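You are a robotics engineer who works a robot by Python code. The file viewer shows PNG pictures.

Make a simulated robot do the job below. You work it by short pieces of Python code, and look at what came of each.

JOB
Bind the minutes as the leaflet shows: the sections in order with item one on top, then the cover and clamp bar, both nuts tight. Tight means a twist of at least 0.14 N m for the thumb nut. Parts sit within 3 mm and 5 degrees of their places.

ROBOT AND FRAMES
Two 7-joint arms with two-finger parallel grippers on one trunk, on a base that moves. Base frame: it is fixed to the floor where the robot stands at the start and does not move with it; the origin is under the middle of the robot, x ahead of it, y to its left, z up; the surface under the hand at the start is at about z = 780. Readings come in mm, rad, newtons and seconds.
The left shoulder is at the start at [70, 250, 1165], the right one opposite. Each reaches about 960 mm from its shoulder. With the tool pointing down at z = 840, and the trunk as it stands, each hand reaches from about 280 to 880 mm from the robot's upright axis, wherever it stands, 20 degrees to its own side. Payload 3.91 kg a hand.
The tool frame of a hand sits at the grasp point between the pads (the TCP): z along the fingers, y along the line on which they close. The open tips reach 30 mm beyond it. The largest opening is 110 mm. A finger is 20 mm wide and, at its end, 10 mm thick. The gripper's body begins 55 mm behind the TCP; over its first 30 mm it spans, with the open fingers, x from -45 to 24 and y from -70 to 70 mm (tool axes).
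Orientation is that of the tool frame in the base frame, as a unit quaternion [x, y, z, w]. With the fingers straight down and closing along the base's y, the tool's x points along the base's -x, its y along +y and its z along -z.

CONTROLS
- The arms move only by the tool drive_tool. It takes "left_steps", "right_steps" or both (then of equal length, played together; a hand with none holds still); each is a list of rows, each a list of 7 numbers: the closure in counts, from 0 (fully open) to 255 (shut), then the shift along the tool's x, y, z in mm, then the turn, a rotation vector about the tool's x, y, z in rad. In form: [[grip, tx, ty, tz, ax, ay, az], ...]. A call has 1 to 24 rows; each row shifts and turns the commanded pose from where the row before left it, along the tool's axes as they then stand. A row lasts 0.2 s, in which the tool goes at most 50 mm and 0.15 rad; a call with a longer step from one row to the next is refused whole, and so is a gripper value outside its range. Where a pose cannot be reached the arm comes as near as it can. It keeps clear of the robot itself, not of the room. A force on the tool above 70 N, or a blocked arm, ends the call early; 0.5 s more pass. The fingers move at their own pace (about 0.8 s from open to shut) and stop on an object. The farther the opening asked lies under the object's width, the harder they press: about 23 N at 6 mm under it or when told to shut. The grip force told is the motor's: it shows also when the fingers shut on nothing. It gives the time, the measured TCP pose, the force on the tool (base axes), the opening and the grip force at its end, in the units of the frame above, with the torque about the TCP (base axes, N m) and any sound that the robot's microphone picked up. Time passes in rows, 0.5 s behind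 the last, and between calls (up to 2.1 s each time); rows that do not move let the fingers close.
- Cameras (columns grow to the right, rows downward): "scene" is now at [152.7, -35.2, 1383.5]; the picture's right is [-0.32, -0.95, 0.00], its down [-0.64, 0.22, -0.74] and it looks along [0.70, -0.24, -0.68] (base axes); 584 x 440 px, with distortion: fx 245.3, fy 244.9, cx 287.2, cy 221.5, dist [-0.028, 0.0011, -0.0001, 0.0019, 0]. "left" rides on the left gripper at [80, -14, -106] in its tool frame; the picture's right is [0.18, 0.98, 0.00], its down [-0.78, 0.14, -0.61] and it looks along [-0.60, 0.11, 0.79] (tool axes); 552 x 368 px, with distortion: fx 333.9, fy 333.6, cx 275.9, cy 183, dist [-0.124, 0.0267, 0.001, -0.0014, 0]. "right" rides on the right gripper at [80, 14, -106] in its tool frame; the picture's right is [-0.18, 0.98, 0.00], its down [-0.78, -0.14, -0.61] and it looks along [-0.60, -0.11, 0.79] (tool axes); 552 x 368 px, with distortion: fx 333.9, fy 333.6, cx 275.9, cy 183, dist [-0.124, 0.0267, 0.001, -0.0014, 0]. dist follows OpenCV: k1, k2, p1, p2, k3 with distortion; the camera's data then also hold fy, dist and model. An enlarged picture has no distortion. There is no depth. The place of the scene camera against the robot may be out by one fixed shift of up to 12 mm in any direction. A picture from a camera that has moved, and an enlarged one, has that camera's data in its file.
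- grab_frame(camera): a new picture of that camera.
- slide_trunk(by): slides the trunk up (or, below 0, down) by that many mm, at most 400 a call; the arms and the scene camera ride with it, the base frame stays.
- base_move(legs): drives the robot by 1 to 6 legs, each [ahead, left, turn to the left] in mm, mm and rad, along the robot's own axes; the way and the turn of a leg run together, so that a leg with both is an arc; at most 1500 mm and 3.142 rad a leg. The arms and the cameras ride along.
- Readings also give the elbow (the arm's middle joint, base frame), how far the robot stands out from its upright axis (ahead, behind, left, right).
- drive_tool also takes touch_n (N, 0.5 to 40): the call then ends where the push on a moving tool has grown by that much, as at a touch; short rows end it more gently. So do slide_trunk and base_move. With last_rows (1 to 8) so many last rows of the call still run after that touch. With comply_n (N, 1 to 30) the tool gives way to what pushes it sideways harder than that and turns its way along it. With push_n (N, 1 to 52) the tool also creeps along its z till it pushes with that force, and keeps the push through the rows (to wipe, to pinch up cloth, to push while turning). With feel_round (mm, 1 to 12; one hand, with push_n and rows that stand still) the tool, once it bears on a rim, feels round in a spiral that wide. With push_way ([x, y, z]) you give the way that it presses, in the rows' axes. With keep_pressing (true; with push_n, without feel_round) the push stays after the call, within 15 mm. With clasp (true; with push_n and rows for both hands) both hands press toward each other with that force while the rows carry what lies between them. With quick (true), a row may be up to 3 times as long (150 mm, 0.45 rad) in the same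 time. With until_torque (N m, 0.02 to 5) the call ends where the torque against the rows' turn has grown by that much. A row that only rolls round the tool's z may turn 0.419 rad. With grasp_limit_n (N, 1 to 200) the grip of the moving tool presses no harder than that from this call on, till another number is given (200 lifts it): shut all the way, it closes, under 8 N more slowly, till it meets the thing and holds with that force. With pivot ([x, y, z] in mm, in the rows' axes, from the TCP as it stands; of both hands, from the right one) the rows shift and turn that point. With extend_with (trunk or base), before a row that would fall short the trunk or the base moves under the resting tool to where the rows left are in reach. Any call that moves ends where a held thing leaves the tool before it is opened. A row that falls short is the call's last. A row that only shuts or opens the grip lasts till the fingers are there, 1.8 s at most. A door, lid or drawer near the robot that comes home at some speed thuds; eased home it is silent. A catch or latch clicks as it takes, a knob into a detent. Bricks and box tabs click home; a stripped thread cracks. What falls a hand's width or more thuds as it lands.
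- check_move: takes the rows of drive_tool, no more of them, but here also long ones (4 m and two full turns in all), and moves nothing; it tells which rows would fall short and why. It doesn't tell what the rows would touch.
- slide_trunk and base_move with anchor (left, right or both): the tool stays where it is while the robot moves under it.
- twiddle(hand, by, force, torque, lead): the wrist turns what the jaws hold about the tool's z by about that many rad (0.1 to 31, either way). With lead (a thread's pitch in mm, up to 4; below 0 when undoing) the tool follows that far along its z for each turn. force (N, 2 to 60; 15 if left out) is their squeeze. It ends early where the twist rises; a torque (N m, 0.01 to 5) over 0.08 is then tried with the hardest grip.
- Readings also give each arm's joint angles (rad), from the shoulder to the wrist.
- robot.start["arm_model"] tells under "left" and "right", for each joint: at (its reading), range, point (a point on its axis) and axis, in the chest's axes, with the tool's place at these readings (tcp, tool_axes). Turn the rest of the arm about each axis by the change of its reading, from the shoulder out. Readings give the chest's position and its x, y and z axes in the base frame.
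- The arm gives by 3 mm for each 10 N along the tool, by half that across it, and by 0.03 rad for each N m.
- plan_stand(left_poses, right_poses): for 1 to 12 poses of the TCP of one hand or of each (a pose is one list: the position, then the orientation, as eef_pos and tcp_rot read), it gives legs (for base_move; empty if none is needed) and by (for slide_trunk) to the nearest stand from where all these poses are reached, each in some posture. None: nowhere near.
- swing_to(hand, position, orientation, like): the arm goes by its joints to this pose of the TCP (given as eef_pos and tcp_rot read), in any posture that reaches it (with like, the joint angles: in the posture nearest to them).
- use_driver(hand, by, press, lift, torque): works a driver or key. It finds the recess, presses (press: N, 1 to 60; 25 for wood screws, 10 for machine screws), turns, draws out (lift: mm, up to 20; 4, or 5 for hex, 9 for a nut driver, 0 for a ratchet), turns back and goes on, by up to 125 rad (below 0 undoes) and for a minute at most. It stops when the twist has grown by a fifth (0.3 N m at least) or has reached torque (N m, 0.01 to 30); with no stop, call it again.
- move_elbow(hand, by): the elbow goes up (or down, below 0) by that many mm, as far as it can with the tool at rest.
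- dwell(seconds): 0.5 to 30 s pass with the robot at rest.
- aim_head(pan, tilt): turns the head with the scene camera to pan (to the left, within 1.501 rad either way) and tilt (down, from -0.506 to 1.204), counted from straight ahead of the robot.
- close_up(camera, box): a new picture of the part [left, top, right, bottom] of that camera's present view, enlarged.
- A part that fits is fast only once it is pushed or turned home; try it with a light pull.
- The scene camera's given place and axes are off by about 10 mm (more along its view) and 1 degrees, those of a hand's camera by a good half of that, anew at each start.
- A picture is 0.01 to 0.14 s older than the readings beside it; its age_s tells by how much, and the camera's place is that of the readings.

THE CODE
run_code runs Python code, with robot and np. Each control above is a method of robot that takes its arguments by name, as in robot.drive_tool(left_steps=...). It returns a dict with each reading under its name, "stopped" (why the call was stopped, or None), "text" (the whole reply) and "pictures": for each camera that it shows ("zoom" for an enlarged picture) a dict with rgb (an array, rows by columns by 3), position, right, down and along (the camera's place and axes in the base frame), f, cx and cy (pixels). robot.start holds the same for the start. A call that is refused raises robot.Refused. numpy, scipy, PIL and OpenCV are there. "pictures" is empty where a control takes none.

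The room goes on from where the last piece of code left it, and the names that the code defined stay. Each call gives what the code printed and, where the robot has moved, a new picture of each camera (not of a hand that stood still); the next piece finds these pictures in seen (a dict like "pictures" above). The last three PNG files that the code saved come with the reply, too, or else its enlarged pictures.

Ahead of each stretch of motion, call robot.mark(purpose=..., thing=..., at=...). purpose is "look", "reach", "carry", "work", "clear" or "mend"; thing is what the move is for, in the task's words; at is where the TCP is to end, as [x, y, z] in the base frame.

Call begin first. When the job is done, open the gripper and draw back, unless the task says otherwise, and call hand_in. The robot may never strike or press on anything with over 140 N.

Request:
begin()

```text
The code runs in /workdir/runs/start0.
time_s: 0.0
left_eef_pos: [500.7, 14.3, 1059.6]
left_tcp_rot: [0.0, 1.0, 0.0, 0.0]
left_force: [-0.2, 0.7, 0.1]
left_ft_torque: [0.02, 0.01, -0.01]
left_grip_width: 109.9
left_finger_force: 0.1
left_joint angles: [1.571, 0.363, -1.344, 1.855, -1.508, 1.787, -1.642]
left_elbow: [449.1, 375.1, 1168.0]
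right_eef_pos: [452.6, -360.6, 1024.3]
right_tcp_rot: [0.0, 1.0, 0.0, 0.0]
right_force: [0.1, -0.1, -0.1]
right_ft_torque: [-0.03, 0.0, 0.01]
right_grip_width: 110.1
right_finger_force: 0.1
right_joint angles: [0.918, 1.147, -0.637, 2.166, -1.609, 1.977, -2.253]
right_elbow: [217.3, -609.7, 1070.3]
trunk travel left (down, up): [-600.0, 340.0]
robot x, y, heading: [1.1, 3.6, 0.003]
stands out: [546.0, 290.0, 442.0, 696.0]
chest position: [3.8, -1.0, 1165.2]
chest axes: [[1.0, 0.0, -0.0036], [0.0, 1.0, 0.0013], [0.0036, -0.0013, 1.0]]
head pan, tilt: [-0.33, 0.742]
at 0 s; pictures: scene, right, left
```

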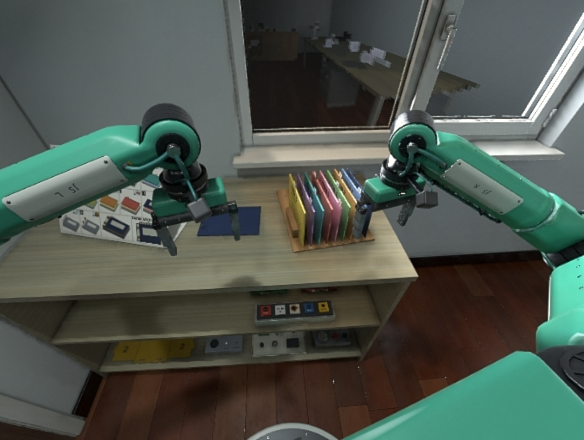

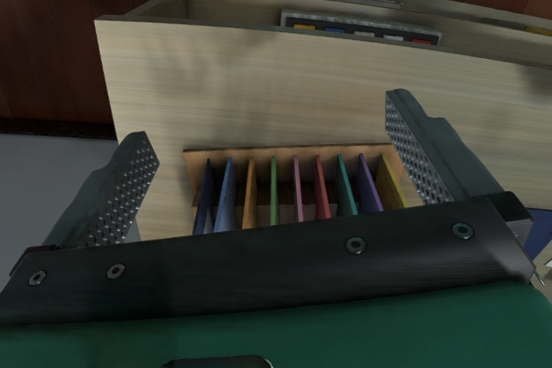

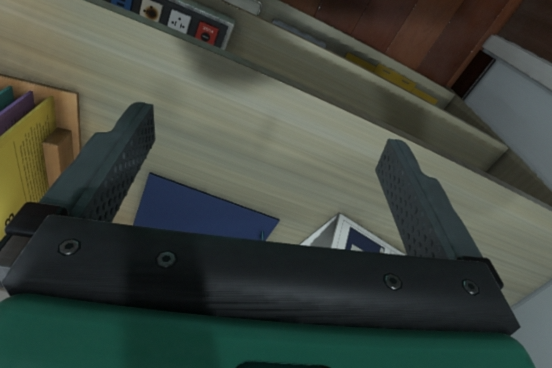

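```python
from PIL import Image
import numpy as np, cv2
def sv(p,name,scale=1):
    im=Image.fromarray(p['rgb'])
    if scale!=1: im=im.resize((int(im.width*scale),int(im.height*scale)),Image.LANCZOS)
    im.save(name)
print(robot.start.keys())
for k,v in robot.start['pictures'].items(): print(k,{a:b for a,b in v.items() if a!='rgb'})
print(robot.start['arm_model'])
r=robot.close_up(camera='scene',box=[50,160,190,265]); z1=r['pictures']['zoom']; sv(z1,'a.png'); print(r['text'], z1['rgb'].shape)
r=robot.close_up(camera='scene',box=[170,165,290,255]); z2=r['pictures']['zoom']; sv(z2,'b.png')
r=robot.close_up(camera='scene',box=[265,160,395,260]); z3=r['pictures']['zoom']; sv(z3,'c.png')
```

```text
dict_keys(['stopped', 'text', 'time_s', 'left_eef_pos', 'left_tcp_rot', 'left_force', 'left_ft_torque', 'left_grip_width', 'left_finger_force', 'left_joint angles', 'left_elbow', 'right_eef_pos', 'right_tcp_rot', 'right_force', 'right_ft_torque', 'right_grip_width', 'right_finger_force', 'right_joint angles', 'right_elbow', 'trunk travel left (down, up)', 'robot x, y, heading', 'stands out', 'chest position', 'chest axes', 'head pan, tilt', 'pictures', 'arm_model'])
scene {'position': array([ 152.7,  -35.2, 1383.5]), 'right': array([-0.3236, -0.9462,  0.    ]), 'down': array([-0.6415,  0.2194, -0.7351]), 'along': array([ 0.6955, -0.2379, -0.678 ]), 'f': 245.3, 'cx': 287.2, 'cy': 221.5, 'fy': 244.9, 'dist': array([-0.028 ,  0.0011, -0.0001,  0.0019,  0.    ]), 'model': 'radial', 'age_s': 0.125}
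right {'position': array([ 372.5, -345.6, 1130.4]), 'right': array([1.768e-01, 9.843e-01, 6.000e-04]), 'down': array([ 0.7776, -0.1399,  0.613 ]), 'along': array([ 0.6035, -0.1079, -0.7901]), 'f': 333.9, 'cx': 275.9, 'cy': 183.0, 'fy': 333.6, 'dist': array([-0.124 ,  0.0267,  0.001 , -0.0014,  0.    ]), 'model': 'radial', 'age_s': 0.121}
left {'position': array([ 4.1980e+02, -9.0000e-01,  1.1655e+03]), 'right': array([-1.771e-01,  9.842e-01,  7.000e-04]), 'down': array([0.7761, 0.1392, 0.615 ]), 'along': array([ 0.6052,  0.1094, -0.7885]), 'f': 333.9, 'cx': 275.9, 'cy': 183.0, 'fy': 333.6, 'dist': array([-0.124 ,  0.0267,  0.001 , -0.0014,  0.    ]), 'model': 'radial', 'age_s': 0.127}
{'left': {'at': [1.57149, 0.3625, -1.3439, 1.85546, -1.50814, 1.78792, -1.64218], 'range': [[-1.15192, 2.96706], [-0.40143, 2.56563], [-2.56563, 2.56563], [0.03491, 2.51327], [-2.86234, 2.86234], [-2.00713, 2.00713], [-3.00197, 3.00197]], 'point': [[65.8, 175.9, 0.3], [65.8, 251.5, 0.3], [178.0, 294.0, 0.7], [446.7, 375.1, 6.3], [474.6, 261.5, 33.3], [491.8, 16.6, 88.0], [492.1, 16.5, 33.0]], 'axis': [[0.0, -1.0, 0.0013], [-0.0044, 0.0013, 1.0], [-0.935, -0.3547, -0.0036], [0.084, -0.2115, -0.9738], [-0.0682, 0.9737, -0.2174], [0.9974, 0.0712, 0.0063], [-0.0064, 0.0016, 1.0]], 'slides': [False, False, False, False, False, False, False], 'tcp': [493.0, 16.3, -102.0], 'tool_axes': [[-1.0, 0.0001, -0.0064], [0.0001, 1.0, -0.0016], [0.0064, -0.0016, -1.0]]}, 'right': {'at': [0.91752, 1.1472, -0.63635, 2.16613, -1.60989, 1.97676, -2.2527], 'range': [[-1.15192, 2.96706], [-0.40143, 2.56563], [-2.56563, 2.56563], [0.03491, 2.51327], [-2.86234, 2.86234], [-2.00713, 2.00713], [-3.00197, 3.00197]], 'point': [[65.8, -172.9, 0.8], [65.8, -248.5, 0.9], [105.1, -358.0, -28.8], [215.1, -608.4, -91.9], [299.0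, -536.2, -45.4], [444.1, -356.6, 54.6], [444.4, -356.7, -0.4]], 'axis': [[0.0, -1.0, 0.0013], [-0.605, -0.001, -0.7962], [0.3273, -0.9119, -0.2475], [-0.2243, -0.3294, 0.9172], [0.5765, 0.7139, 0.3974], [-0.7764, 0.6303, -0.006], [0.0064, -0.0017, -1.0]], 'slides': [False, False, False, False, False, False, False], 'tcp': [445.3, -356.9, -135.4], 'tool_axes': [[-1.0, 0.0001, -0.0064], [0.0001, 1.0, -0.0017], [0.0064, -0.0017, -1.0]]}}
3.95 times; it has an f, cx and cy of its own (443, 584, 3)
at 0 s; pictures: a.png, b.png, c.png
```

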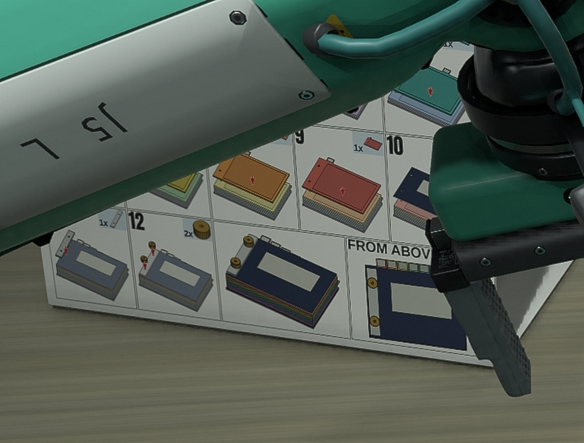

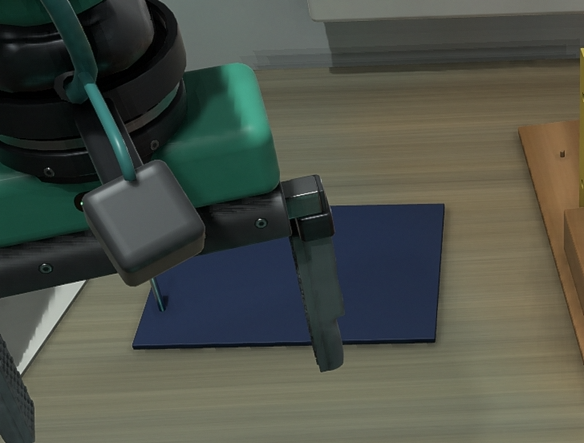

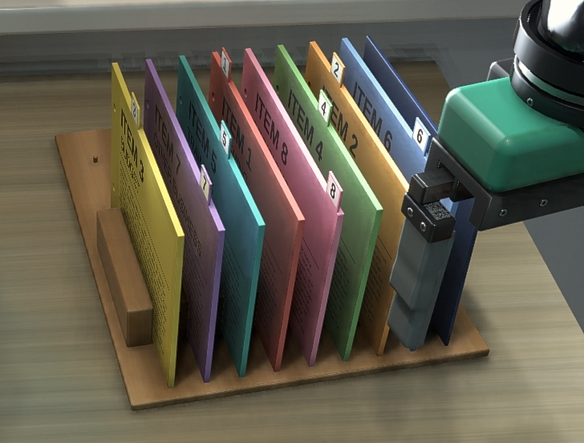

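```python
r=robot.close_up(camera='scene',box=[0,100,292,320]); z1=r['pictures']['zoom']; sv(z1,'a.png',1.5)
r=robot.close_up(camera='scene',box=[275,160,345,215]); z2=r['pictures']['zoom']; sv(z2,'b.png',1.5)
r=robot.close_up(camera='left',box=[100,130,420,290]); z3=r['pictures']['zoom']; sv(z3,'c.png',1.5)
```

```text
at 0 s; pictures: a.png, b.png, c.png
```

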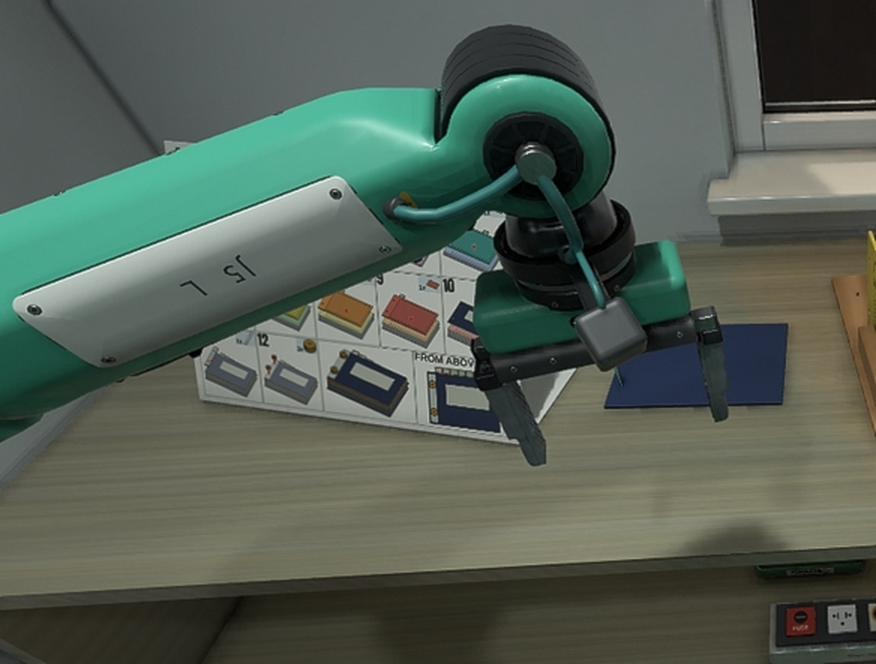

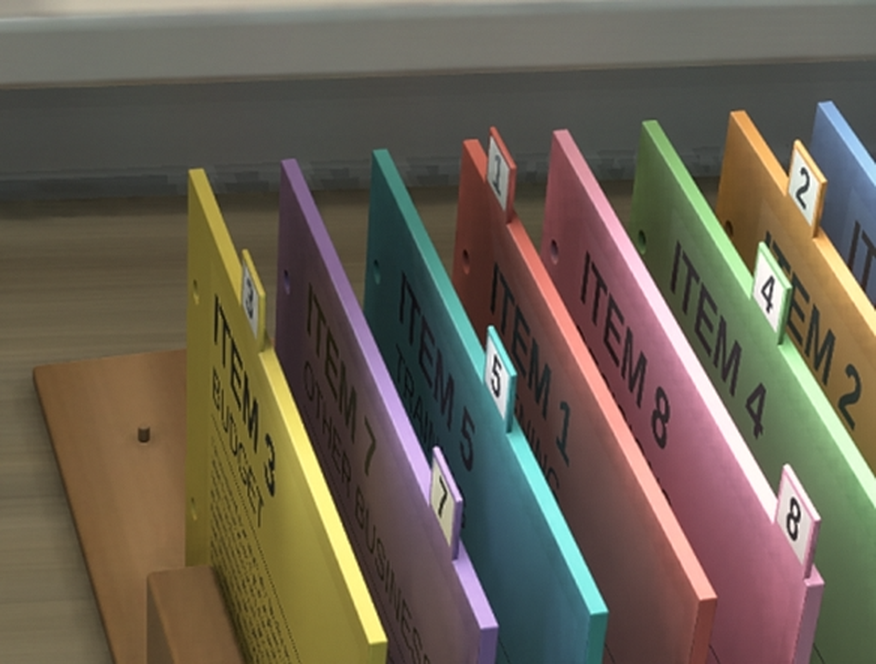

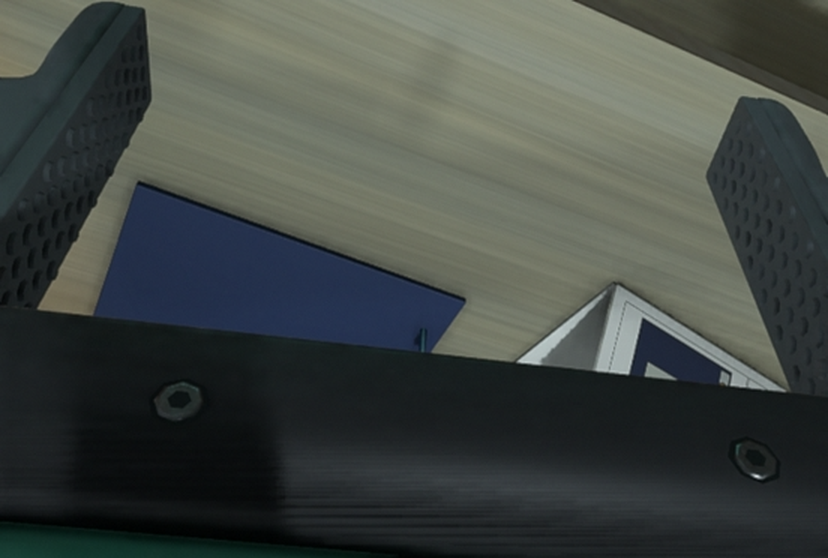

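```python
from scipy.spatial.transform import Rotation as Rot
np.set_printoptions(precision=3,suppress=True,linewidth=150)
def ray(p,u,v):
    fx=p['f']; fy=p.get('fy',fx)
    if p.get('dist') is not None and np.any(np.array(p['dist'])!=0):
        K=np.array([[fx,0,p['cx']],[0,fy,p['cy']],[0,0,1.]])
        x,y=cv2.undistortPointsIter(np.array([[[u,v]]],float),K,np.array(p['dist'],float),None,None,(3,50,1e-9))[0,0]
    else:
        x,y=(u-p['cx'])/fx,(v-p['cy'])/fy
    d=np.array(p['right'])*x+np.array(p['down'])*y+np.array(p['along'])
    return np.array(p['position'],float),d/np.linalg.norm(d)
def onz(p,u,v,z):
    o,d=ray(p,u,v); return o+d*(z-o[2])/d[2]
def proj(p,X):
    X=np.atleast_2d(X)-np.array(p['position'])
    x=X@p['right']/(X@p['along']); y=X@p['down']/(X@p['along'])
    if p.get('dist') is not None:
        k1,k2,p1,p2,k3=p['dist']; r2=x*x+y*y; s=1+k1*r2+k2*r2*r2+k3*r2**3
        x,y=x*s+2*p1*x*y+p2*(r2+2*x*x), y*s+p1*(r2+2*y*y)+2*p2*x*y
    return np.stack([p['f']*x+p['cx'],p.get('fy',p['f'])*y+p['cy']],-1).squeeze()
def tri(obs):
    A=np.zeros((3,3));b=np.zeros(3);R=[]
    for p,u,v in obs:
        o,d=ray(p,u,v); M=np.eye(3)-np.outer(d,d); A+=M;b+=M@o;R.append((o,M))
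    X=np.linalg.solve(A,b)
    return X,[round(float(np.linalg.norm(M@(X-o))),2) for o,M in R]
S0=robot.start['pictures']['scene'];L0=robot.start['pictures']['left'];R0=robot.start['pictures']['right']
zb=robot.close_up(camera='scene',box=[170,165,290,255])['pictures']['zoom']
zc=robot.close_up(camera='scene',box=[265,160,395,260])['pictures']['zoom']
za=robot.close_up(camera='scene',box=[50,160,190,265])['pictures']['zoom']
print({a:b for a,b in zb.items() if a!='rgb'})
print('desk edge',onz(S0,0,299,780),onz(S0,417,277,780), 'back',onz(S0,240,176,780))
print('binder',[onz(zb,*q,783) for q in [(133,346),(436,340),(445,204),(163,310)]])
print('rack',[onz(zc,*q,786) for q in [(133,405),(489,349),(55,134),(95,162)]])
print('feet',[onz(zc,*q,786) for q in [(171,386),(207,381),(242,376),(277,370),(311,366),(345,360),(380,354),(446,345)]])
print('leaflet',[onz(za,*q,780) for q in [(50,306),(492,367),(583,262)]])
print(tri([(zb,436,340),(L0,151,173)]),tri([(zb,133,346),(L0,279,219)]))
```

```text
{'position': array([ 152.7,  -35.2, 1383.5]), 'right': array([-0.324, -0.946,  0.   ]), 'down': array([-0.641,  0.219, -0.735]), 'along': array([ 0.696, -0.238, -0.678]), 'f': 1181.0, 'cx': 570.5, 'cy': 277.5, 'age_s': 0.125}
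desk edge [729.197 619.838 780.   ] [ 421.507 -528.621  780.   ] back [1131.446 -142.37   780.   ]
binder [array([801.141,  69.248, 783.   ]), array([ 737.706, -134.484,  783.   ]), array([ 883.853, -178.622,  783.   ]), array([831.699,  46.177, 783.   ])]
rack [array([ 625.208, -219.831,  786.   ]), array([ 589.774, -494.251,  786.   ]), array([ 963.531, -264.619,  786.   ]), array([ 909.479, -286.485,  786.   ])]
feet [array([ 633.225, -252.408,  786.   ]), array([ 629.186, -279.284,  786.   ]), array([ 625.348, -305.704,  786.   ]), array([ 622.382, -332.801,  786.   ]), array([ 617.809, -358.566,  786.   ]), array([ 615.017, -385.495,  786.   ]), array([ 611.949, -413.439,  786.   ]), array([ 603.957, -465.668,  786.   ])]
leaflet [array([973.167, 532.141, 780.   ]), array([774.201, 166.336, 780.   ]), array([881.507,  90.137, 780.   ])]
(array([ 729.925, -131.012,  785.489]), [4.63, 4.63]) (array([658.147,  45.82 , 915.283]), [0.42, 0.42])
at 0 s; pictures: 008_zoom.png, 009_zoom.png, 010_zoom.png
```

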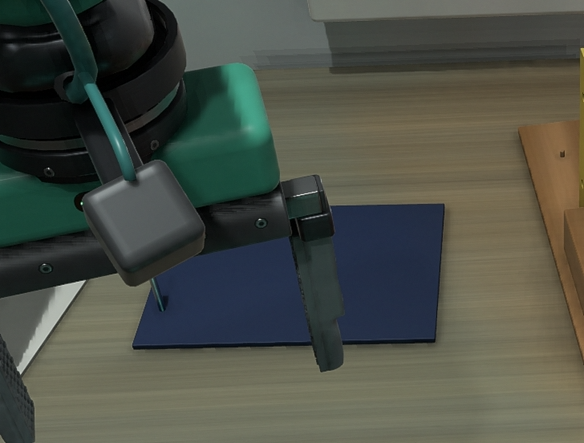

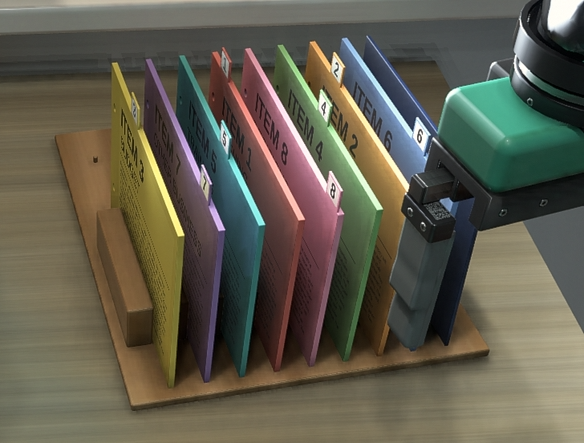

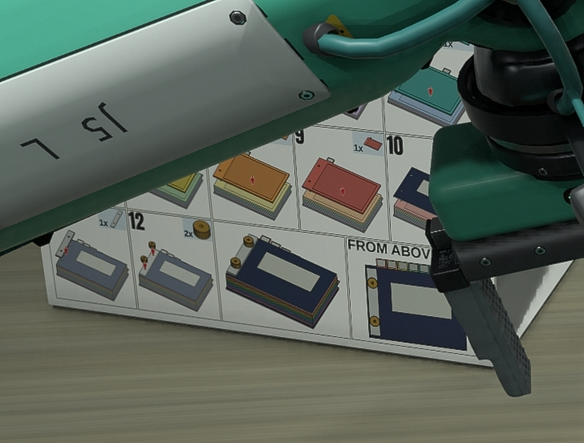

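```python
from scipy.optimize import least_squares
from scipy.spatial.transform import Slerp
AM=robot.start['arm_model']
ST=dict(robot.start)
def upd(r):
    global ST
    for k,v in r.items():
        if k not in('pictures','text'): ST[k]=v
    return r
def fk(h,q,st=None,pts=False):
    st=st or ST
    m=AM[h]; T=np.eye(4); P=[]
    for i in range(7):
        a=np.array(m['axis'][i]);a/=np.linalg.norm(a);p=np.array(m['point'][i])
        P.append(T[:3,:3]@p+T[:3,3])
        R=Rot.from_rotvec(a*(q[i]-m['at'][i])).as_matrix()
        M=np.eye(4);M[:3,:3]=R;M[:3,3]=p-R@p;T=T@M
    C=np.array(st['chest axes']).T;c=np.array(st['chest position'])
    pos=C@(T[:3,:3]@np.array(m['tcp'])+T[:3,3])+c
    R=C@T[:3,:3]@np.array(m['tool_axes']).T
    if pts: return pos,R,np.array([C@p+c for p in P])
    return pos,R
def ik(h,p,R,q0,st=None,w=3):
    lo,hi=np.array(AM[h]['range']).T; q0=np.clip(np.array(q0),lo+1e-3,hi-1e-3)
    def f(q):
        a,B=fk(h,q,st)
        return np.r_[a-p,300*Rot.from_matrix(B.T@R).as_rotvec(),w*(q-q0)]
    s=least_squares(f,q0,bounds=(lo,hi)); return s.x,np.linalg.norm(s.fun[:6])
def pose(h,st=None):
    st=st or ST
    return np.array(st[h+'_eef_pos'],float),Rot.from_quat(st[h+'_tcp_rot']).as_matrix()
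def Rz(a): return Rot.from_euler('z',a,degrees=True).as_matrix()
def Ry(a): return Rot.from_euler('y',a,degrees=True).as_matrix()
def Rx(a): return Rot.from_euler('x',a,degrees=True).as_matrix()
def axes(x,z):
    z=np.array(z,float);z/=np.linalg.norm(z);x=np.array(x,float);x-=z*(x@z);x/=np.linalg.norm(x)
    return np.stack([x,np.cross(z,x),z],1)
def quat(R): return Rot.from_matrix(R).as_quat().tolist()
CMD={h:pose(h) for h in('left','right')}
GR={'left':0,'right':0}
def rows_from(p,R,poses,grips):
    rows=[]
    for (q,Q),g in zip(poses,grips):
        rows.append([float(g)]+list(map(float,R.T@(q-p)))+list(map(float,Rot.from_matrix(R.T@Q).as_rotvec())))
        p,R=q,Q
    return rows
def seg(a,b,n=None,v=45,w=0.14):
    ang=np.linalg.norm(Rot.from_matrix(a[1].T@b[1]).as_rotvec())
    if n is None: n=max(1,int(np.ceil(np.linalg.norm(b[0]-a[0])/v)),int(np.ceil(ang/w)))
    rv=Rot.from_matrix(a[1].T@b[1]).as_rotvec()
    return [(a[0]+(b[0]-a[0])*t,a[1]@Rot.from_rotvec(rv*t).as_matrix()) for t in np.arange(1,n+1)/n]
RL=axes([0,-1,0],[1,0,0])
for hd in(-35,-17):
  for nm,Rq in(('cam right',Rz(hd)@RL),('cam left',Rz(hd)@RL@Rz(180))):
    tgt=(np.array([480,60,960.]),Rq)
    q=ST['left_joint angles']
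    for p,R in seg(CMD['left'],tgt): q,e=ik('left',p,R,q)
    print(hd,nm,q,e,fk('left',q,pts=True)[2][3])
    rows=rows_from(*CMD['left'],seg(CMD['left'],tgt),[0]*30)
    print(len(rows),robot.check_move(left_steps=rows)['text'])
```

```text
-35 cam right [-0.088  0.252 -0.429  2.343 -2.862  0.573 -1.615] 0.020194996000500856 [ 53.49  342.124 775.944]
13 every row is in reach
-35 cam left [ 2.186 -0.354 -2.566  2.433 -2.862  1.798 -1.783] 117.40299883588452 [ 382.669  101.744 1366.134]
18 left hand would fall short: row 14, 15, 16, 17, 18 (row 14: joint 3, 5 at its end (1 is at the shoulder); short by 5.0 mm and 0.105 rad; another posture of the arm reaches the last pose; with extend_with the robot looks for a place from which the rows are in reach)
-17 cam right [-0.364 -0.401 -0.27   2.347 -2.862  0.59  -2.273] 1.5636992918330865 [-42.477  89.308 816.411]
14 left hand would fall short: row 10, 11, 12, 13, 14 (row 10: joint 5 at its end (1 is at the shoulder); short by 5.0 mm and 0.087 rad; another posture of the arm reaches the last pose; with extend_with the robot looks for a place from which the rows are in reach)
-17 cam left [ 2.008 -0.2   -2.566  2.362 -2.862  1.93  -1.91 ] 55.89033799018926 [ 429.818  160.1   1315.388]
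17 left hand would fall short: row 16, 17 (row 16: joint 3, 5 at its end (1 is at the shoulder); short by 6.0 mm and 0.122 rad; another posture of the arm reaches the last pose; with extend_with the robot looks for a place from which the rows are in reach)
at 0 s; pictures: scene
```

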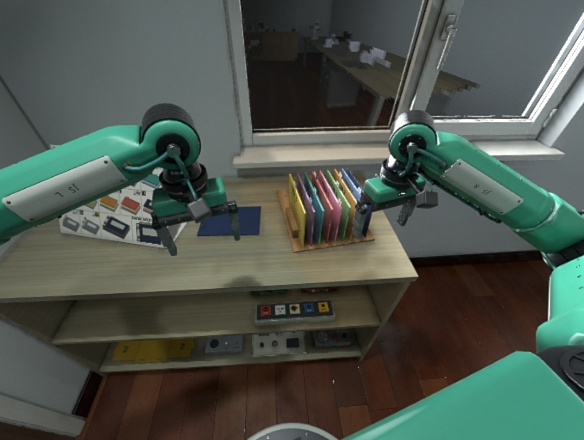

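```python
rng=np.random.default_rng(0)
def sols(h,p,R,n=40,st=None):
    lo,hi=np.array(AM[h]['range']).T; out=[]
    for i in range(n):
        q,e=ik(h,p,R,rng.uniform(lo,hi),st,w=0.05)
        if e<0.5:
            out.append((min((q-lo).min(),(hi-q).min()),q,fk(h,q,st,pts=True)[2][3]))
    out.sort(key=lambda t:-t[0]); return out
def show(h,p,R,k=6,st=None):
    for m,q,el in sols(h,np.array(p,float),R,st=st)[:k]: print('  %.2f'%m,q,el.round())
for nm,X in(('cam right',np.eye(3)),('cam left',Rz(180))):
    print(nm,'place'); show('left',[745,-100,860],Rz(-17)@RL@X,10)
    print(nm,'handover'); show('left',[540,-60,1000],Rz(-35)@RL@X,10)
```

```text
cam right place
  0.49 [ 0.81   0.086 -1.236  1.235  2.293  0.743  0.081] [364. 266. 894.]
  0.45 [ 0.723  0.048 -1.089  1.235  2.234  0.664 -0.02 ] [342. 252. 871.]
  0.39 [ 1.056  0.119 -1.634  1.235  2.476  0.927  0.342] [417. 278. 968.]
  0.37 [ 0.599 -0.036 -0.864  1.235  2.156  0.533 -0.187] [305. 221. 843.]
  0.24 [ 0.487 -0.157 -0.628  1.235  2.112  0.382 -0.401] [268. 177. 826.]
  0.17 [ 1.03   0.12  -1.592  1.235 -0.687 -0.91  -2.827] [412. 279. 960.]
  0.17 [ 1.297  0.055 -2.03   1.235  2.69   1.071  0.613] [ 453.  254. 1049.]
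  0.01 [ 0.622 -0.017 -0.907  1.235 -0.972 -0.559  2.988] [313. 228. 848.]
  0.01 [ 0.37  -0.391 -0.269  1.235  2.395  0.152 -1.08 ] [221.  93. 830.]
  0.00 [ 0.368 -0.396 -0.26   1.235  2.419  0.148 -1.113] [220.  91. 830.]
cam right handover
  0.38 [ 0.475  0.293 -0.936  2.131 -0.283 -0.778  2.335] [258. 351. 826.]
  0.38 [ 0.471  0.29  -0.931  2.131 -0.281 -0.777  2.328] [256. 349. 825.]
  0.38 [ 0.454  0.277 -0.913  2.131 -0.269 -0.771  2.297] [251. 345. 821.]
  0.38 [ 0.407  0.241 -0.864  2.131 -0.236 -0.755  2.21 ] [237. 331. 811.]
  0.38 [ 0.266  0.103 -0.714  2.131 -0.106 -0.719  1.901] [189. 279. 784.]
  0.38 [ 0.207  0.03  -0.65   2.131 -0.037 -0.712  1.748] [168. 250. 777.]
  0.31 [ 0.123 -0.092 -0.557  2.131  0.072 -0.715  1.503] [135. 203. 773.]
  0.29 [ 1.763  0.244 -2.274  2.13  -0.386 -1.338 -2.469] [ 457.  332. 1228.]
  0.16 [ 1.883  0.129 -2.402  2.13  -0.336 -1.401 -2.3  ] [ 453.  289. 1274.]
  0.16 [ 0.899  0.469 -1.376  2.13   2.702  0.947 -0.235] [358. 414. 941.]
cam left place
  0.52 [ 1.031  0.12  -1.595  1.235 -0.686 -0.911  0.316] [412. 279. 960.]
  0.52 [ 1.048  0.12  -1.622  1.235 -0.672 -0.922  0.334] [415. 278. 965.]
  0.51 [ 0.913  0.112 -1.405  1.235 -0.775 -0.826  0.193] [388. 276. 924.]
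  0.48 [ 0.778  0.074 -1.182  1.235 -0.871 -0.715  0.045] [356. 261. 886.]
  0.45 [ 0.725  0.049 -1.093  1.235 -0.906 -0.666 -0.017] [342. 252. 872.]
  0.44 [ 0.706  0.039 -1.059  1.235 -0.919 -0.648 -0.041] [337. 249. 867.]
  0.21 [ 0.464 -0.189 -0.574  1.235 -1.028 -0.346 -0.463] [260. 165. 824.]
  0.17 [ 1.024  0.121 -1.583  1.235  2.45   0.906 -2.833] [411. 279. 958.]
  0.14 [ 0.424 -0.257 -0.465  1.235  2.14   0.274  2.532] [244. 140. 822.]
  0.14 [ 0.422 -0.262 -0.458  1.235 -0.998 -0.269 -0.621] [243. 138. 822.]
cam left handover
  0.38 [ 1.266  0.471 -1.756  2.13  -0.466 -1.103  0.135] [ 417.  414. 1052.]
  0.38 [ 0.921  0.473 -1.4    2.13  -0.444 -0.956 -0.211] [362. 415. 947.]
  0.38 [ 0.903  0.47  -1.381  2.13  -0.441 -0.949 -0.23 ] [359. 414. 942.]
  0.38 [ 0.502  0.312 -0.964  2.131 -0.3   -0.788 -0.76 ] [265. 358. 833.]
  0.38 [ 0.432  0.261 -0.89   2.131 -0.254 -0.763 -0.885] [244. 339. 816.]
  0.38 [ 0.283  0.122 -0.732  2.131 -0.123 -0.722 -1.2  ] [195. 286. 787.]
  0.38 [ 0.272  0.109 -0.72   2.131 -0.112 -0.72  -1.227] [191. 281. 785.]
  0.38 [ 0.266  0.102 -0.713  2.131 -0.105 -0.719 -1.242] [189. 278. 784.]
  0.36 [ 1.693  0.296 -2.201  2.13  -0.408 -1.303  0.586] [ 455.  352. 1201.]
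  0.20 [ 0.061 -0.198 -0.487  2.131  0.158 -0.73  -1.835] [111. 163. 777.]
at 0 s; pictures: none, as the robot has not moved
```

```python
RU=axes([0,0,1],[1,0,0])
for nm,X in(('cam top',np.eye(3)),('cam below',Rz(180))):
    print(nm,'pick1'); show('right',[630,-252,875],Rz(-7.5)@RU@X,5)
    print(nm,'pick9'); show('right',[600,-465,875],Rz(-7.5)@RU@X,5)
    print(nm,'handover'); show('right',[570,-165,1030],Rz(-35)@axes([1,0,0],[0,1,0])@X,6)
RLl=RL@Rz(180)
q1,e=ik('left',np.array([470,10,1000.]),Rz(-35)@RLl,[0.92,0.47,-1.4,2.13,-0.44,-0.96,-0.2]); print(q1,e)
q0=np.array(ST['left_joint angles'])
for t in np.linspace(0,1,9):
    p,R,P=fk('left',q0+(q1-q0)*t,pts=True); print(p.round(),R[:,2],P[3].round(),P[5].round())
```

```text
cam top pick1
  0.59 [ 0.041  0.262 -0.273  1.928 -0.769 -0.575 -2.175] [ 105. -348.  779.]
  0.59 [ 0.81   0.861 -1.447  1.928 -0.712 -1.258 -1.31 ] [ 271. -540.  977.]
  0.59 [ 0.428  0.756 -0.948  1.928 -0.803 -1.048 -1.552] [ 206. -512.  895.]
  0.59 [ 0.205  0.579 -0.616  1.928 -0.839 -0.852 -1.775] [ 155. -459.  835.]
  0.59 [ 0.355  0.713 -0.845  1.928 -0.818 -0.993 -1.612] [ 191. -500.  877.]
cam top pick9
  0.64 [ 0.998  1.288 -1.727  1.878 -0.874 -1.01  -0.835] [ 178. -628. 1092.]
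  0.64 [ 0.863  1.291 -1.566  1.878 -0.884 -0.979 -0.866] [ 168. -628. 1081.]
  0.64 [ 0.677  1.285 -1.345  1.878 -0.896 -0.936 -0.909] [ 155. -628. 1066.]
  0.64 [ 0.43   1.256 -1.046  1.878 -0.91  -0.87  -0.975] [ 137. -625. 1042.]
  0.64 [-0.076  0.962 -0.287  1.878 -0.886 -0.56  -1.346] [  71. -574.  931.]
cam top handover
  0.42 [ 0.876  1.122 -1.139  2.095  0.329  0.058 -0.68 ] [ 221. -602. 1050.]
  0.42 [ 1.152  1.154 -1.47   2.095  1.253  0.159 -1.542] [ 235. -607. 1094.]
  0.42 [ 0.839  1.114 -1.094  2.095 -0.021  0.055 -0.338] [ 219. -601. 1044.]
  0.42 [ 0.833  1.113 -1.087  2.095 -0.074  0.055 -0.287] [ 218. -600. 1043.]
  0.42 [ 0.821  1.11  -1.072  2.095 -0.196  0.056 -0.168] [ 218. -600. 1041.]
  0.42 [ 0.804  1.106 -1.051  2.095 -0.354  0.059 -0.014] [ 217. -599. 1037.]
cam below pick1
  0.59 [ 0.736  0.852 -1.353  1.928 -0.731 -1.223  1.79 ] [ 259. -538.  962.]
  0.59 [ 0.391  0.736 -0.897  1.928 -0.811 -1.021  1.561] [ 198. -506.  886.]
  0.57 [ 1.227  0.82  -1.979  1.928 -0.579 -1.44   2.078] [ 336. -530. 1062.]
  0.56 [ 0.182  0.55  -0.576  1.928  2.302  0.823 -1.809] [ 149. -449.  827.]
  0.55 [ 0.107  0.43  -0.435  1.928  2.313  0.714 -1.951] [ 127. -409.  802.]
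cam below pick9
  0.64 [-0.101  0.378  0.221  1.878  0.236 -0.27   0.163] [  52. -401.  795.]
  0.64 [ 0.129  1.161 -0.649  1.878  2.22   0.749 -1.103] [ 107. -612.  999.]
  0.64 [ 0.118  1.155 -0.632  1.878  2.22   0.742 -1.11 ] [ 106. -611.  996.]
  0.64 [-0.119  0.464  0.158  1.878 -0.048 -0.261  0.521] [  47. -431.  809.]
  0.64 [-0.12   0.474  0.15   1.878 -0.083 -0.262  0.565] [  47. -435.  811.]
cam below handover
  0.42 [ 1.683  1.102 -2.106  2.095  1.531  0.404  1.44 ] [ 265. -599. 1177.]
  0.42 [ 0.961  1.137 -1.242  2.095  0.854  0.082  1.957] [ 225. -604. 1065.]
  0.42 [ 1.278  1.155 -1.619  2.095  1.358  0.212  1.52 ] [ 241. -607. 1113.]
  0.42 [ 0.692  1.071 -0.91   2.095 -1.035  0.104 -2.506] [ 210. -593. 1015.]
  0.42 [ 0.606  1.034 -0.798  2.095  1.886 -0.159  0.826] [ 205. -586.  995.]
  0.42 [ 0.59   1.025 -0.777  2.095 -1.284  0.171 -2.293] [ 204. -584.  991.]
[ 0.833  0.678 -1.425  2.383 -0.527 -1.004 -0.199] 0.011914816713558837
[ 497.   15. 1061.] [ 0.002 -0.001 -1.   ] [ 450.  374. 1170.] [ 496.   16. 1251.]
[ 453.  -35. 1032.] [-0.18  -0.333 -0.926] [ 444.  389. 1135.] [ 487.   28. 1208.]
[ 412.  -77. 1031.] [-0.322 -0.621 -0.715] [ 434.  404. 1102.] [ 473.   41. 1167.]
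[ 386. -105. 1050.] [-0.359 -0.835 -0.417] [ 421.  418. 1070.] [ 455.   54. 1129.]
[ 383. -116. 1074.] [-0.257 -0.96  -0.106] [ 404.  432. 1040.] [ 432.   67. 1094.]
[ 401. -108. 1089.] [-0.027 -0.991  0.134] [ 384.  446. 1013.] [ 406.   80. 1064.]
[ 431.  -84. 1084.] [ 0.281 -0.929  0.241] [362. 460. 989.] [ 378.   93. 1038.]
[ 459.  -43. 1052.] [ 0.589 -0.785  0.19 ] [338. 473. 968.] [ 347.  106. 1016.]
[ 470.   10. 1000.] [ 0.819 -0.574 -0.   ] [311. 486. 950.] [ 314.  119. 1000.]
at 0 s; pictures: none, as the robot has not moved
```

```python
pw=np.array([480,10,960.]); Rw=Rz(-35)@RLl
q1,e=ik('left',pw,Rw,[0.92,0.47,-1.4,2.13,-0.44,-0.96,-0.2]); print(q1,e)
robot.mark(purpose='reach',thing='waiting pose to take over the sections, clear of the view of the leaflet',at=pw.tolist())
r=upd(robot.swing_to(hand='left',position=pw.tolist(),orientation=quat(Rw),like=q1.tolist())); print(r['text'])
CMD['left']=(pw,Rw)
def zoom(cam,box,name=None,scale=1.5):
    p=robot.close_up(camera=cam,box=[int(round(b)) for b in box])['pictures']['zoom']
    if name: sv(p,name,scale)
    return p
za=zoom('scene',[35,130,185,260],'a.png',2)
zb=zoom('scene',[165,160,295,255],'b.png')
```

```text
[ 0.769  0.683 -1.441  2.298 -0.642 -0.928 -0.128] 0.02023640098987922
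time_s: 5.1
left_eef_pos: [480.6, 9.7, 960.5]
left_tcp_rot: [0.628, 0.323, 0.327, 0.627]
left_force: [0.3, -0.6, -0.6]
left_ft_torque: [0.01, -0.01, -0.01]
left_grip_width: 109.9
left_finger_force: 0.1
left_joint angles: [1.281, 0.628, -1.99, 2.306, -0.689, -1.204, 0.264]
left_elbow: [387.3, 471.2, 1061.8]
right_eef_pos: [452.4, -360.4, 1024.1]
right_tcp_rot: [0.0, 1.0, 0.001, -0.001]
right_force: [1.0, 0.0, 0.2]
right_ft_torque: [0.01, 0.01, 0.0]
right_grip_width: 110.1
right_finger_force: 0.1
right_joint angles: [0.916, 1.152, -0.644, 2.166, -1.611, 1.967, -2.255]
right_elbow: [222.0, -611.8, 1075.4]
trunk travel left (down, up): [-600.0, 340.0]
robot x, y, heading: [1.1, 3.6, 0.003]
stands out: [511.0, 290.0, 549.0, 696.0]
chest position: [4.1, -0.8, 1166.5]
chest axes: [[1.0, 0.0, -0.0032], [0.0, 1.0, 0.0009], [0.0032, -0.0009, 1.0]]
head pan, tilt: [-0.33, 0.742]
at 5 s; pictures: scene, left, a.png, b.png
```

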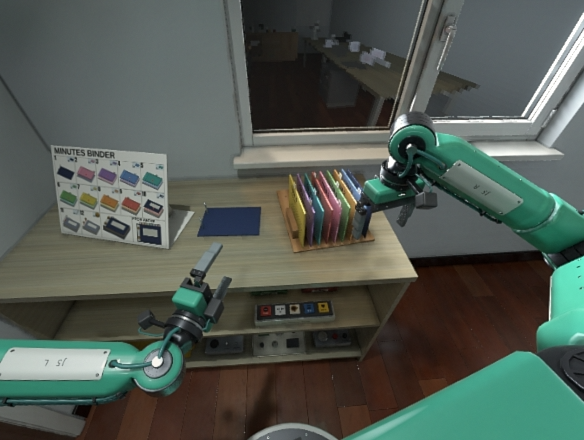

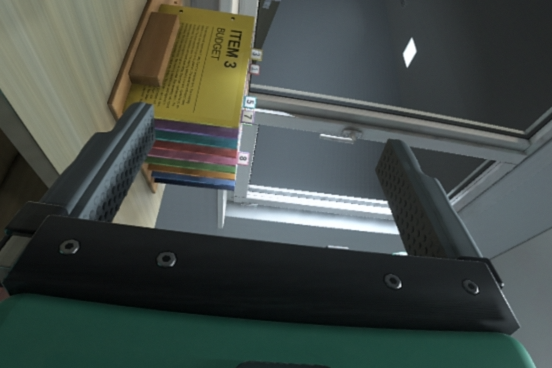

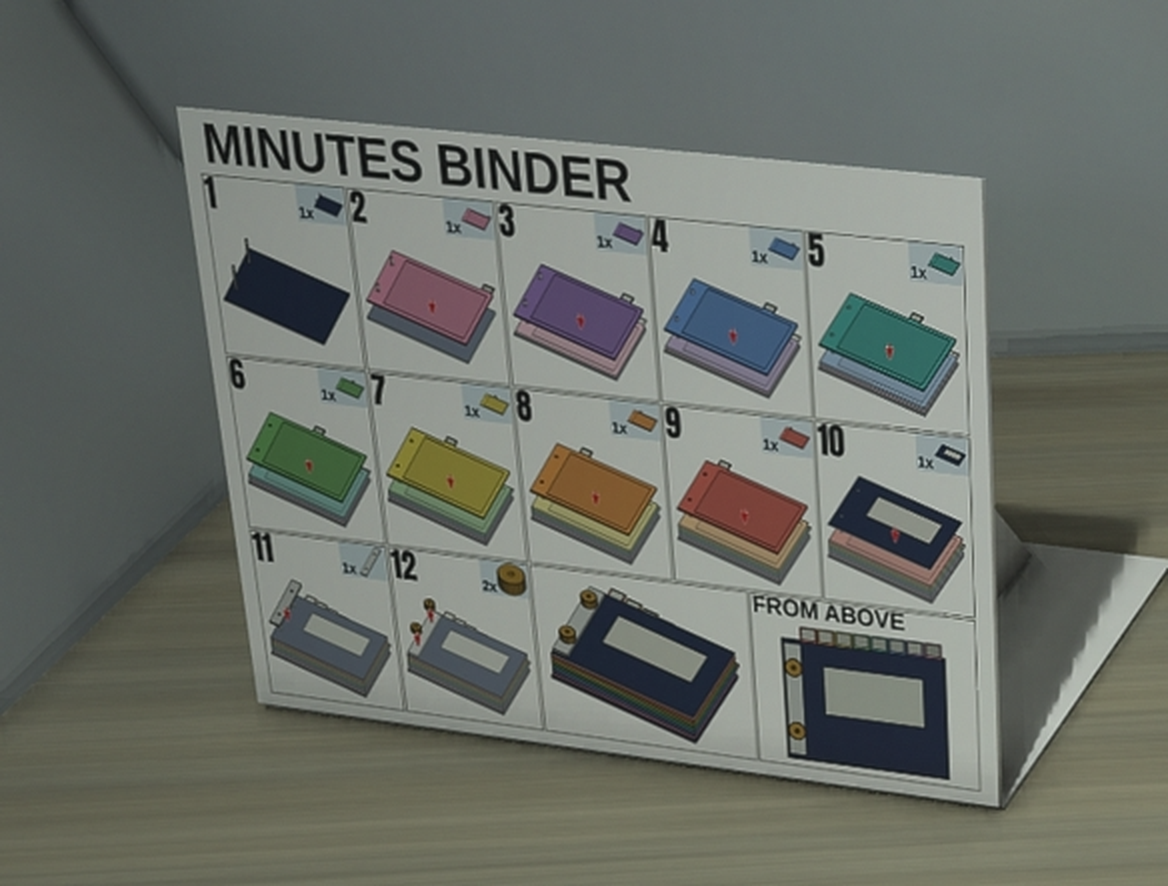

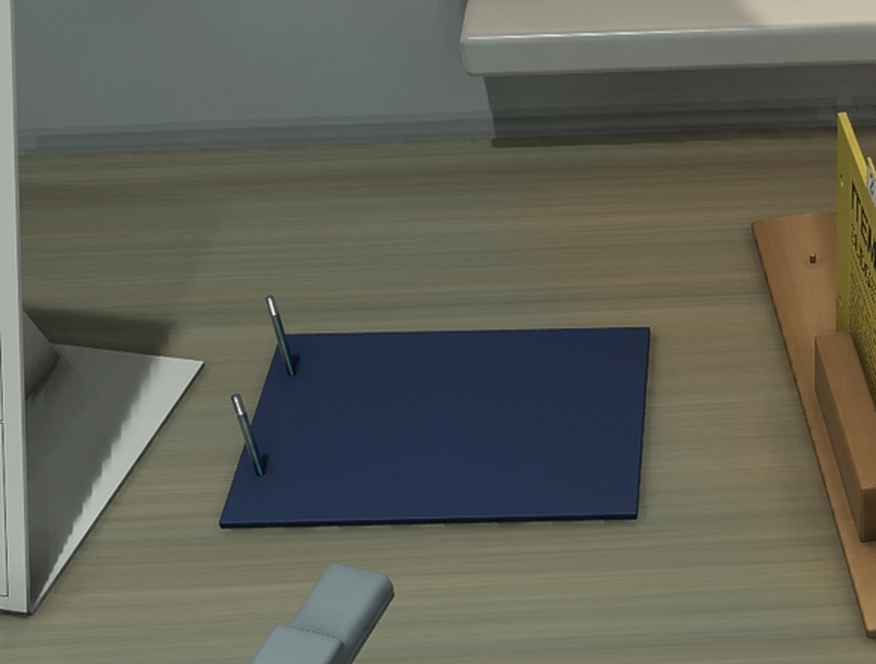

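```python
zl=zoom('left',[90,0,290,200],'a.png',2)
zc=zoom('scene',[265,160,395,260],'b.png',2)
zp=zoom('scene',[185,195,235,242],'c.png',2)
```

```text
at 5 s; pictures: a.png, b.png, c.png
```

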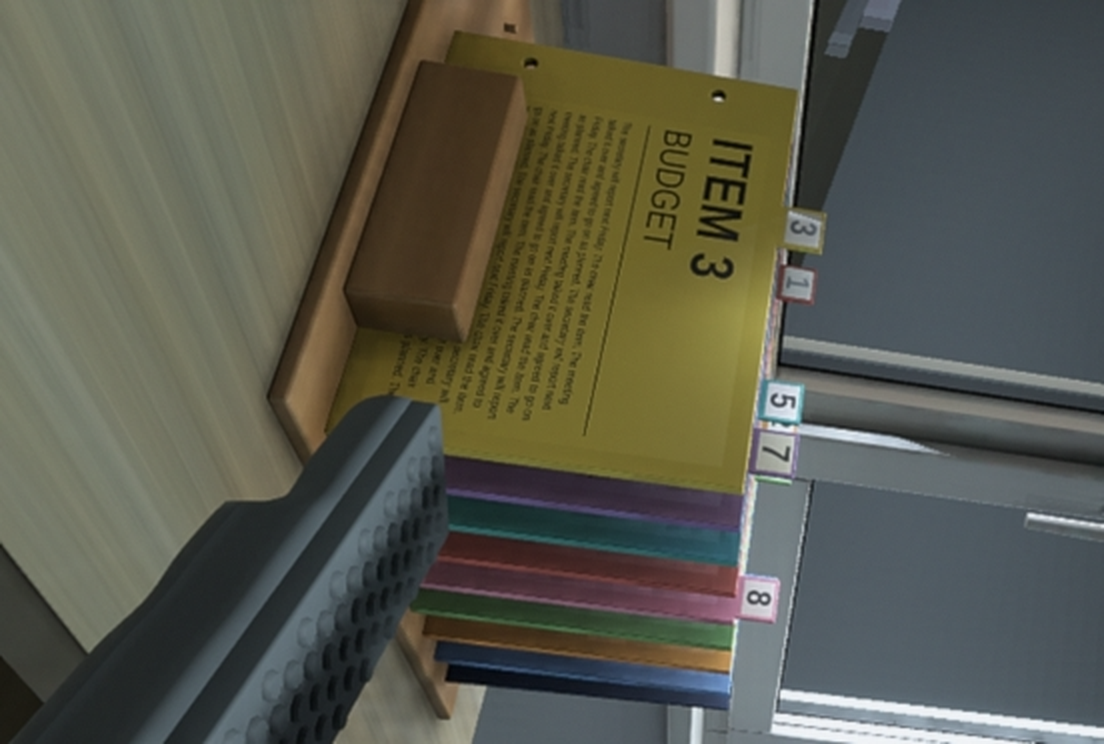

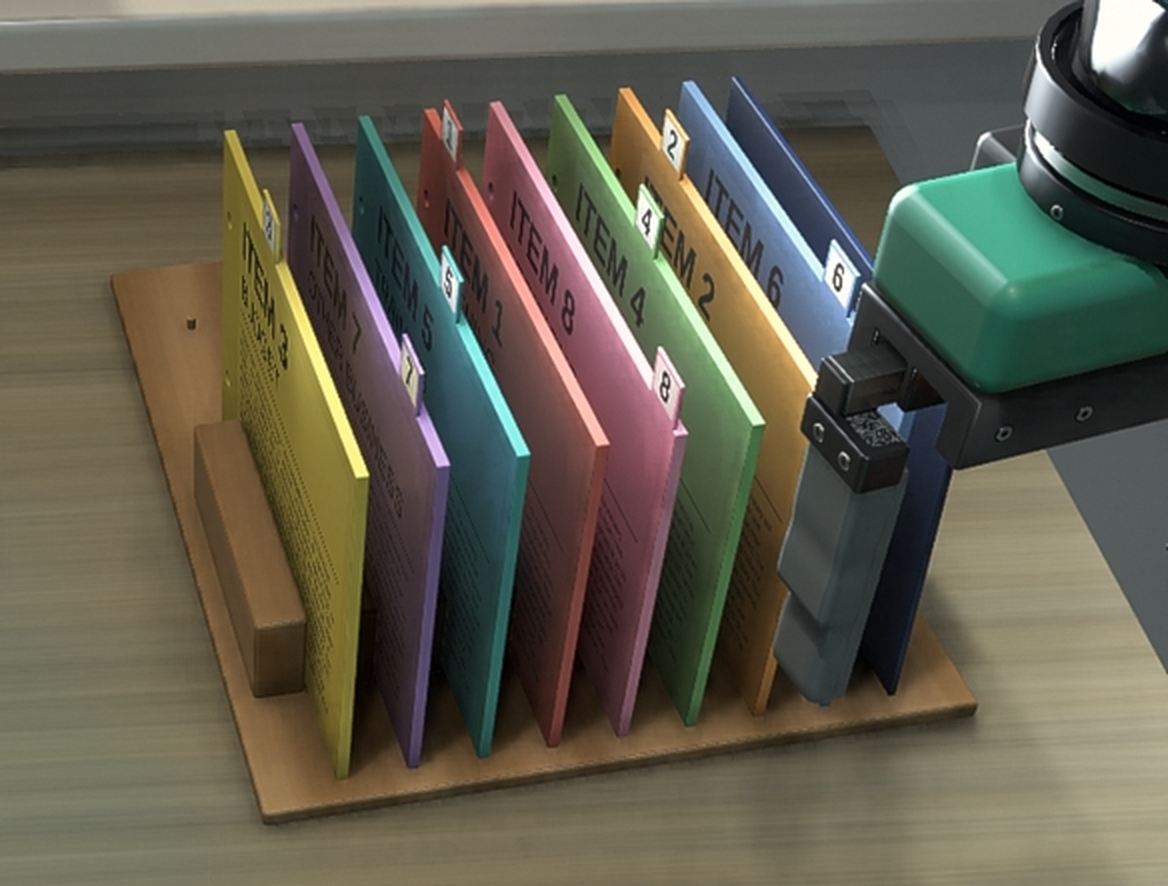

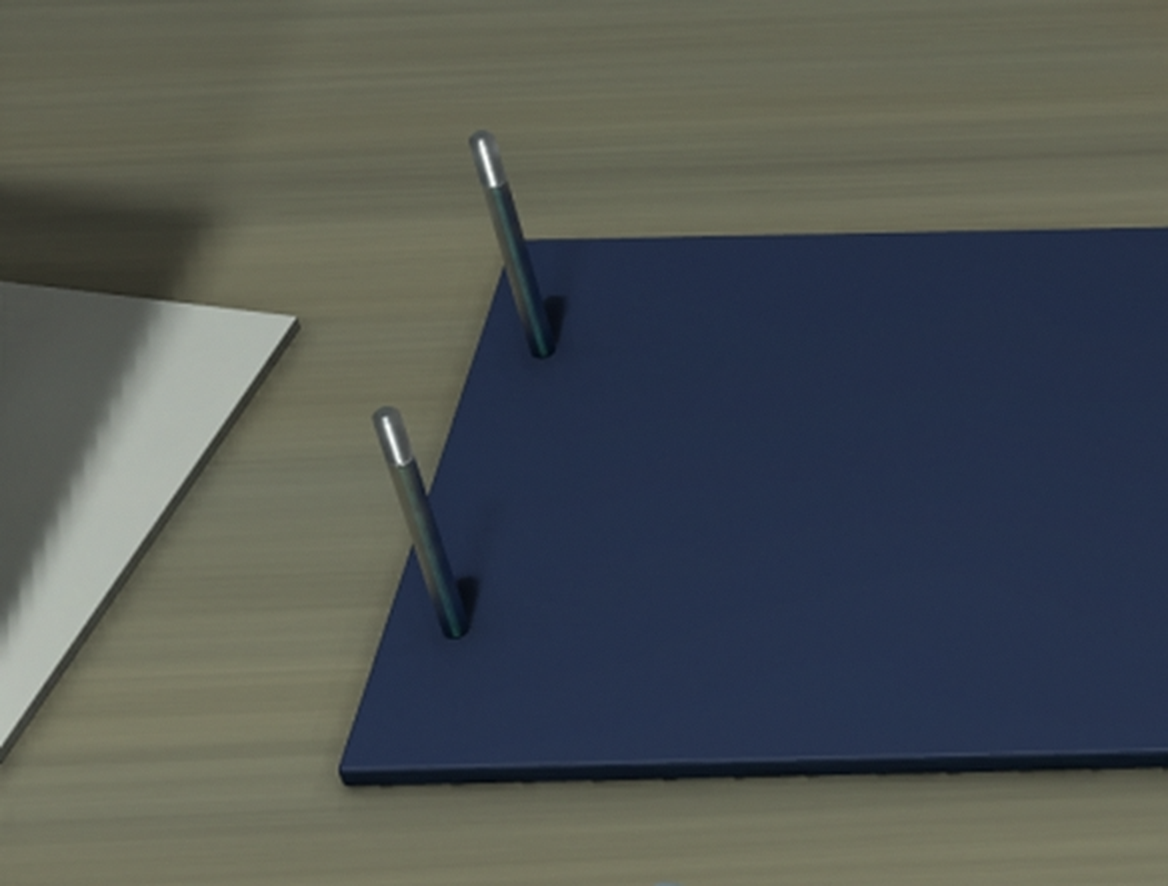

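```python
def h2(u,v,s=2): return ((u+0.5)/s-0.5,(v+0.5)/s-0.5)
print({a:b for a,b in zp.items() if a!='rgb'})
def height(p,base,u,v):
    o,d=ray(p,u,v); t=((base[:2]-o[:2])@d[:2])/(d[:2]@d[:2]); X=o+d*t; return X,np.linalg.norm(X[:2]-base[:2])
for b,t in(((455,630),(386,417)),((543,351),(481,140))):
    B=onz(zp,*h2(*b),784); print(B,height(zp,B,*h2(*t)), 'mm/px',((B-zp['position'])@zp['along'])/zp['f']/2)
print('corner',onz(zp,*h2(341,770),784),height(zp,onz(zp,*h2(341,770),784),*h2(343,784)))
for nm,a,b in (('far top',(225,131),(797,90)),('near top',(358,477),(742,494)),('near bot',(337,778),(328,428)),('hole top',(229,217),(719,96)),('hole bot',(227,381),(531,63)),('stud',(191,320),(515,29)),('rack corner',(263,817),(272,397)),('block top near',(255,628),(461,340)),('block top far',(194,426),(521,77))):
    print(nm,tri([(zc,*h2(*a)),(zl,*h2(*b))]))
zh=zoom('left',[170,0,250,45],'a.png',2)
zt=zoom('scene',[290,190,340,230],'b.png',2)
```

```text
{'position': array([ 152.1,  -34.6, 1385.7]), 'right': array([-0.324, -0.946,  0.   ]), 'down': array([-0.641,  0.219, -0.736]), 'along': array([ 0.696, -0.238, -0.678]), 'f': 2290.5, 'cx': 1017.1, 'cy': 249.3, 'age_s': 0.107}
[831.636  46.736 784.   ] (array([831.644,  46.665, 837.539]), np.float64(0.0715543053994425)) mm/px 0.1879866642995007
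[908.406  23.303 784.   ] (array([908.398,  23.407, 837.785]), np.float64(0.10388468592754499)) mm/px 0.2008650834966987
corner [800.82   69.433 784.   ] (array([800.742,  69.916, 780.562]), np.float64(0.49011641615110113))
far top (array([ 837.982, -278.345,  933.144]), [1.75, 1.75])
near top (array([ 626.014, -248.918,  935.88 ]), [1.99, 1.99])
near bot (array([ 626.87 , -248.289,  790.39 ]), [2.1, 2.1])
hole top (array([ 825.758, -276.392,  900.714]), [2.42, 2.42])
hole bot (array([ 822.705, -274.785,  820.931]), [2.21, 2.21])
stud (array([ 854.31 , -277.336,  817.013]), [14.91, 14.91])
rack corner (array([ 621.496, -218.358,  784.063]), [3.49, 3.49])
block top near (array([ 662.696, -230.834,  834.781]), [5.75, 5.75])
block top far (array([ 792.629, -250.215,  826.129]), [2.53, 2.53])
at 5 s; pictures: a.png, b.png
```

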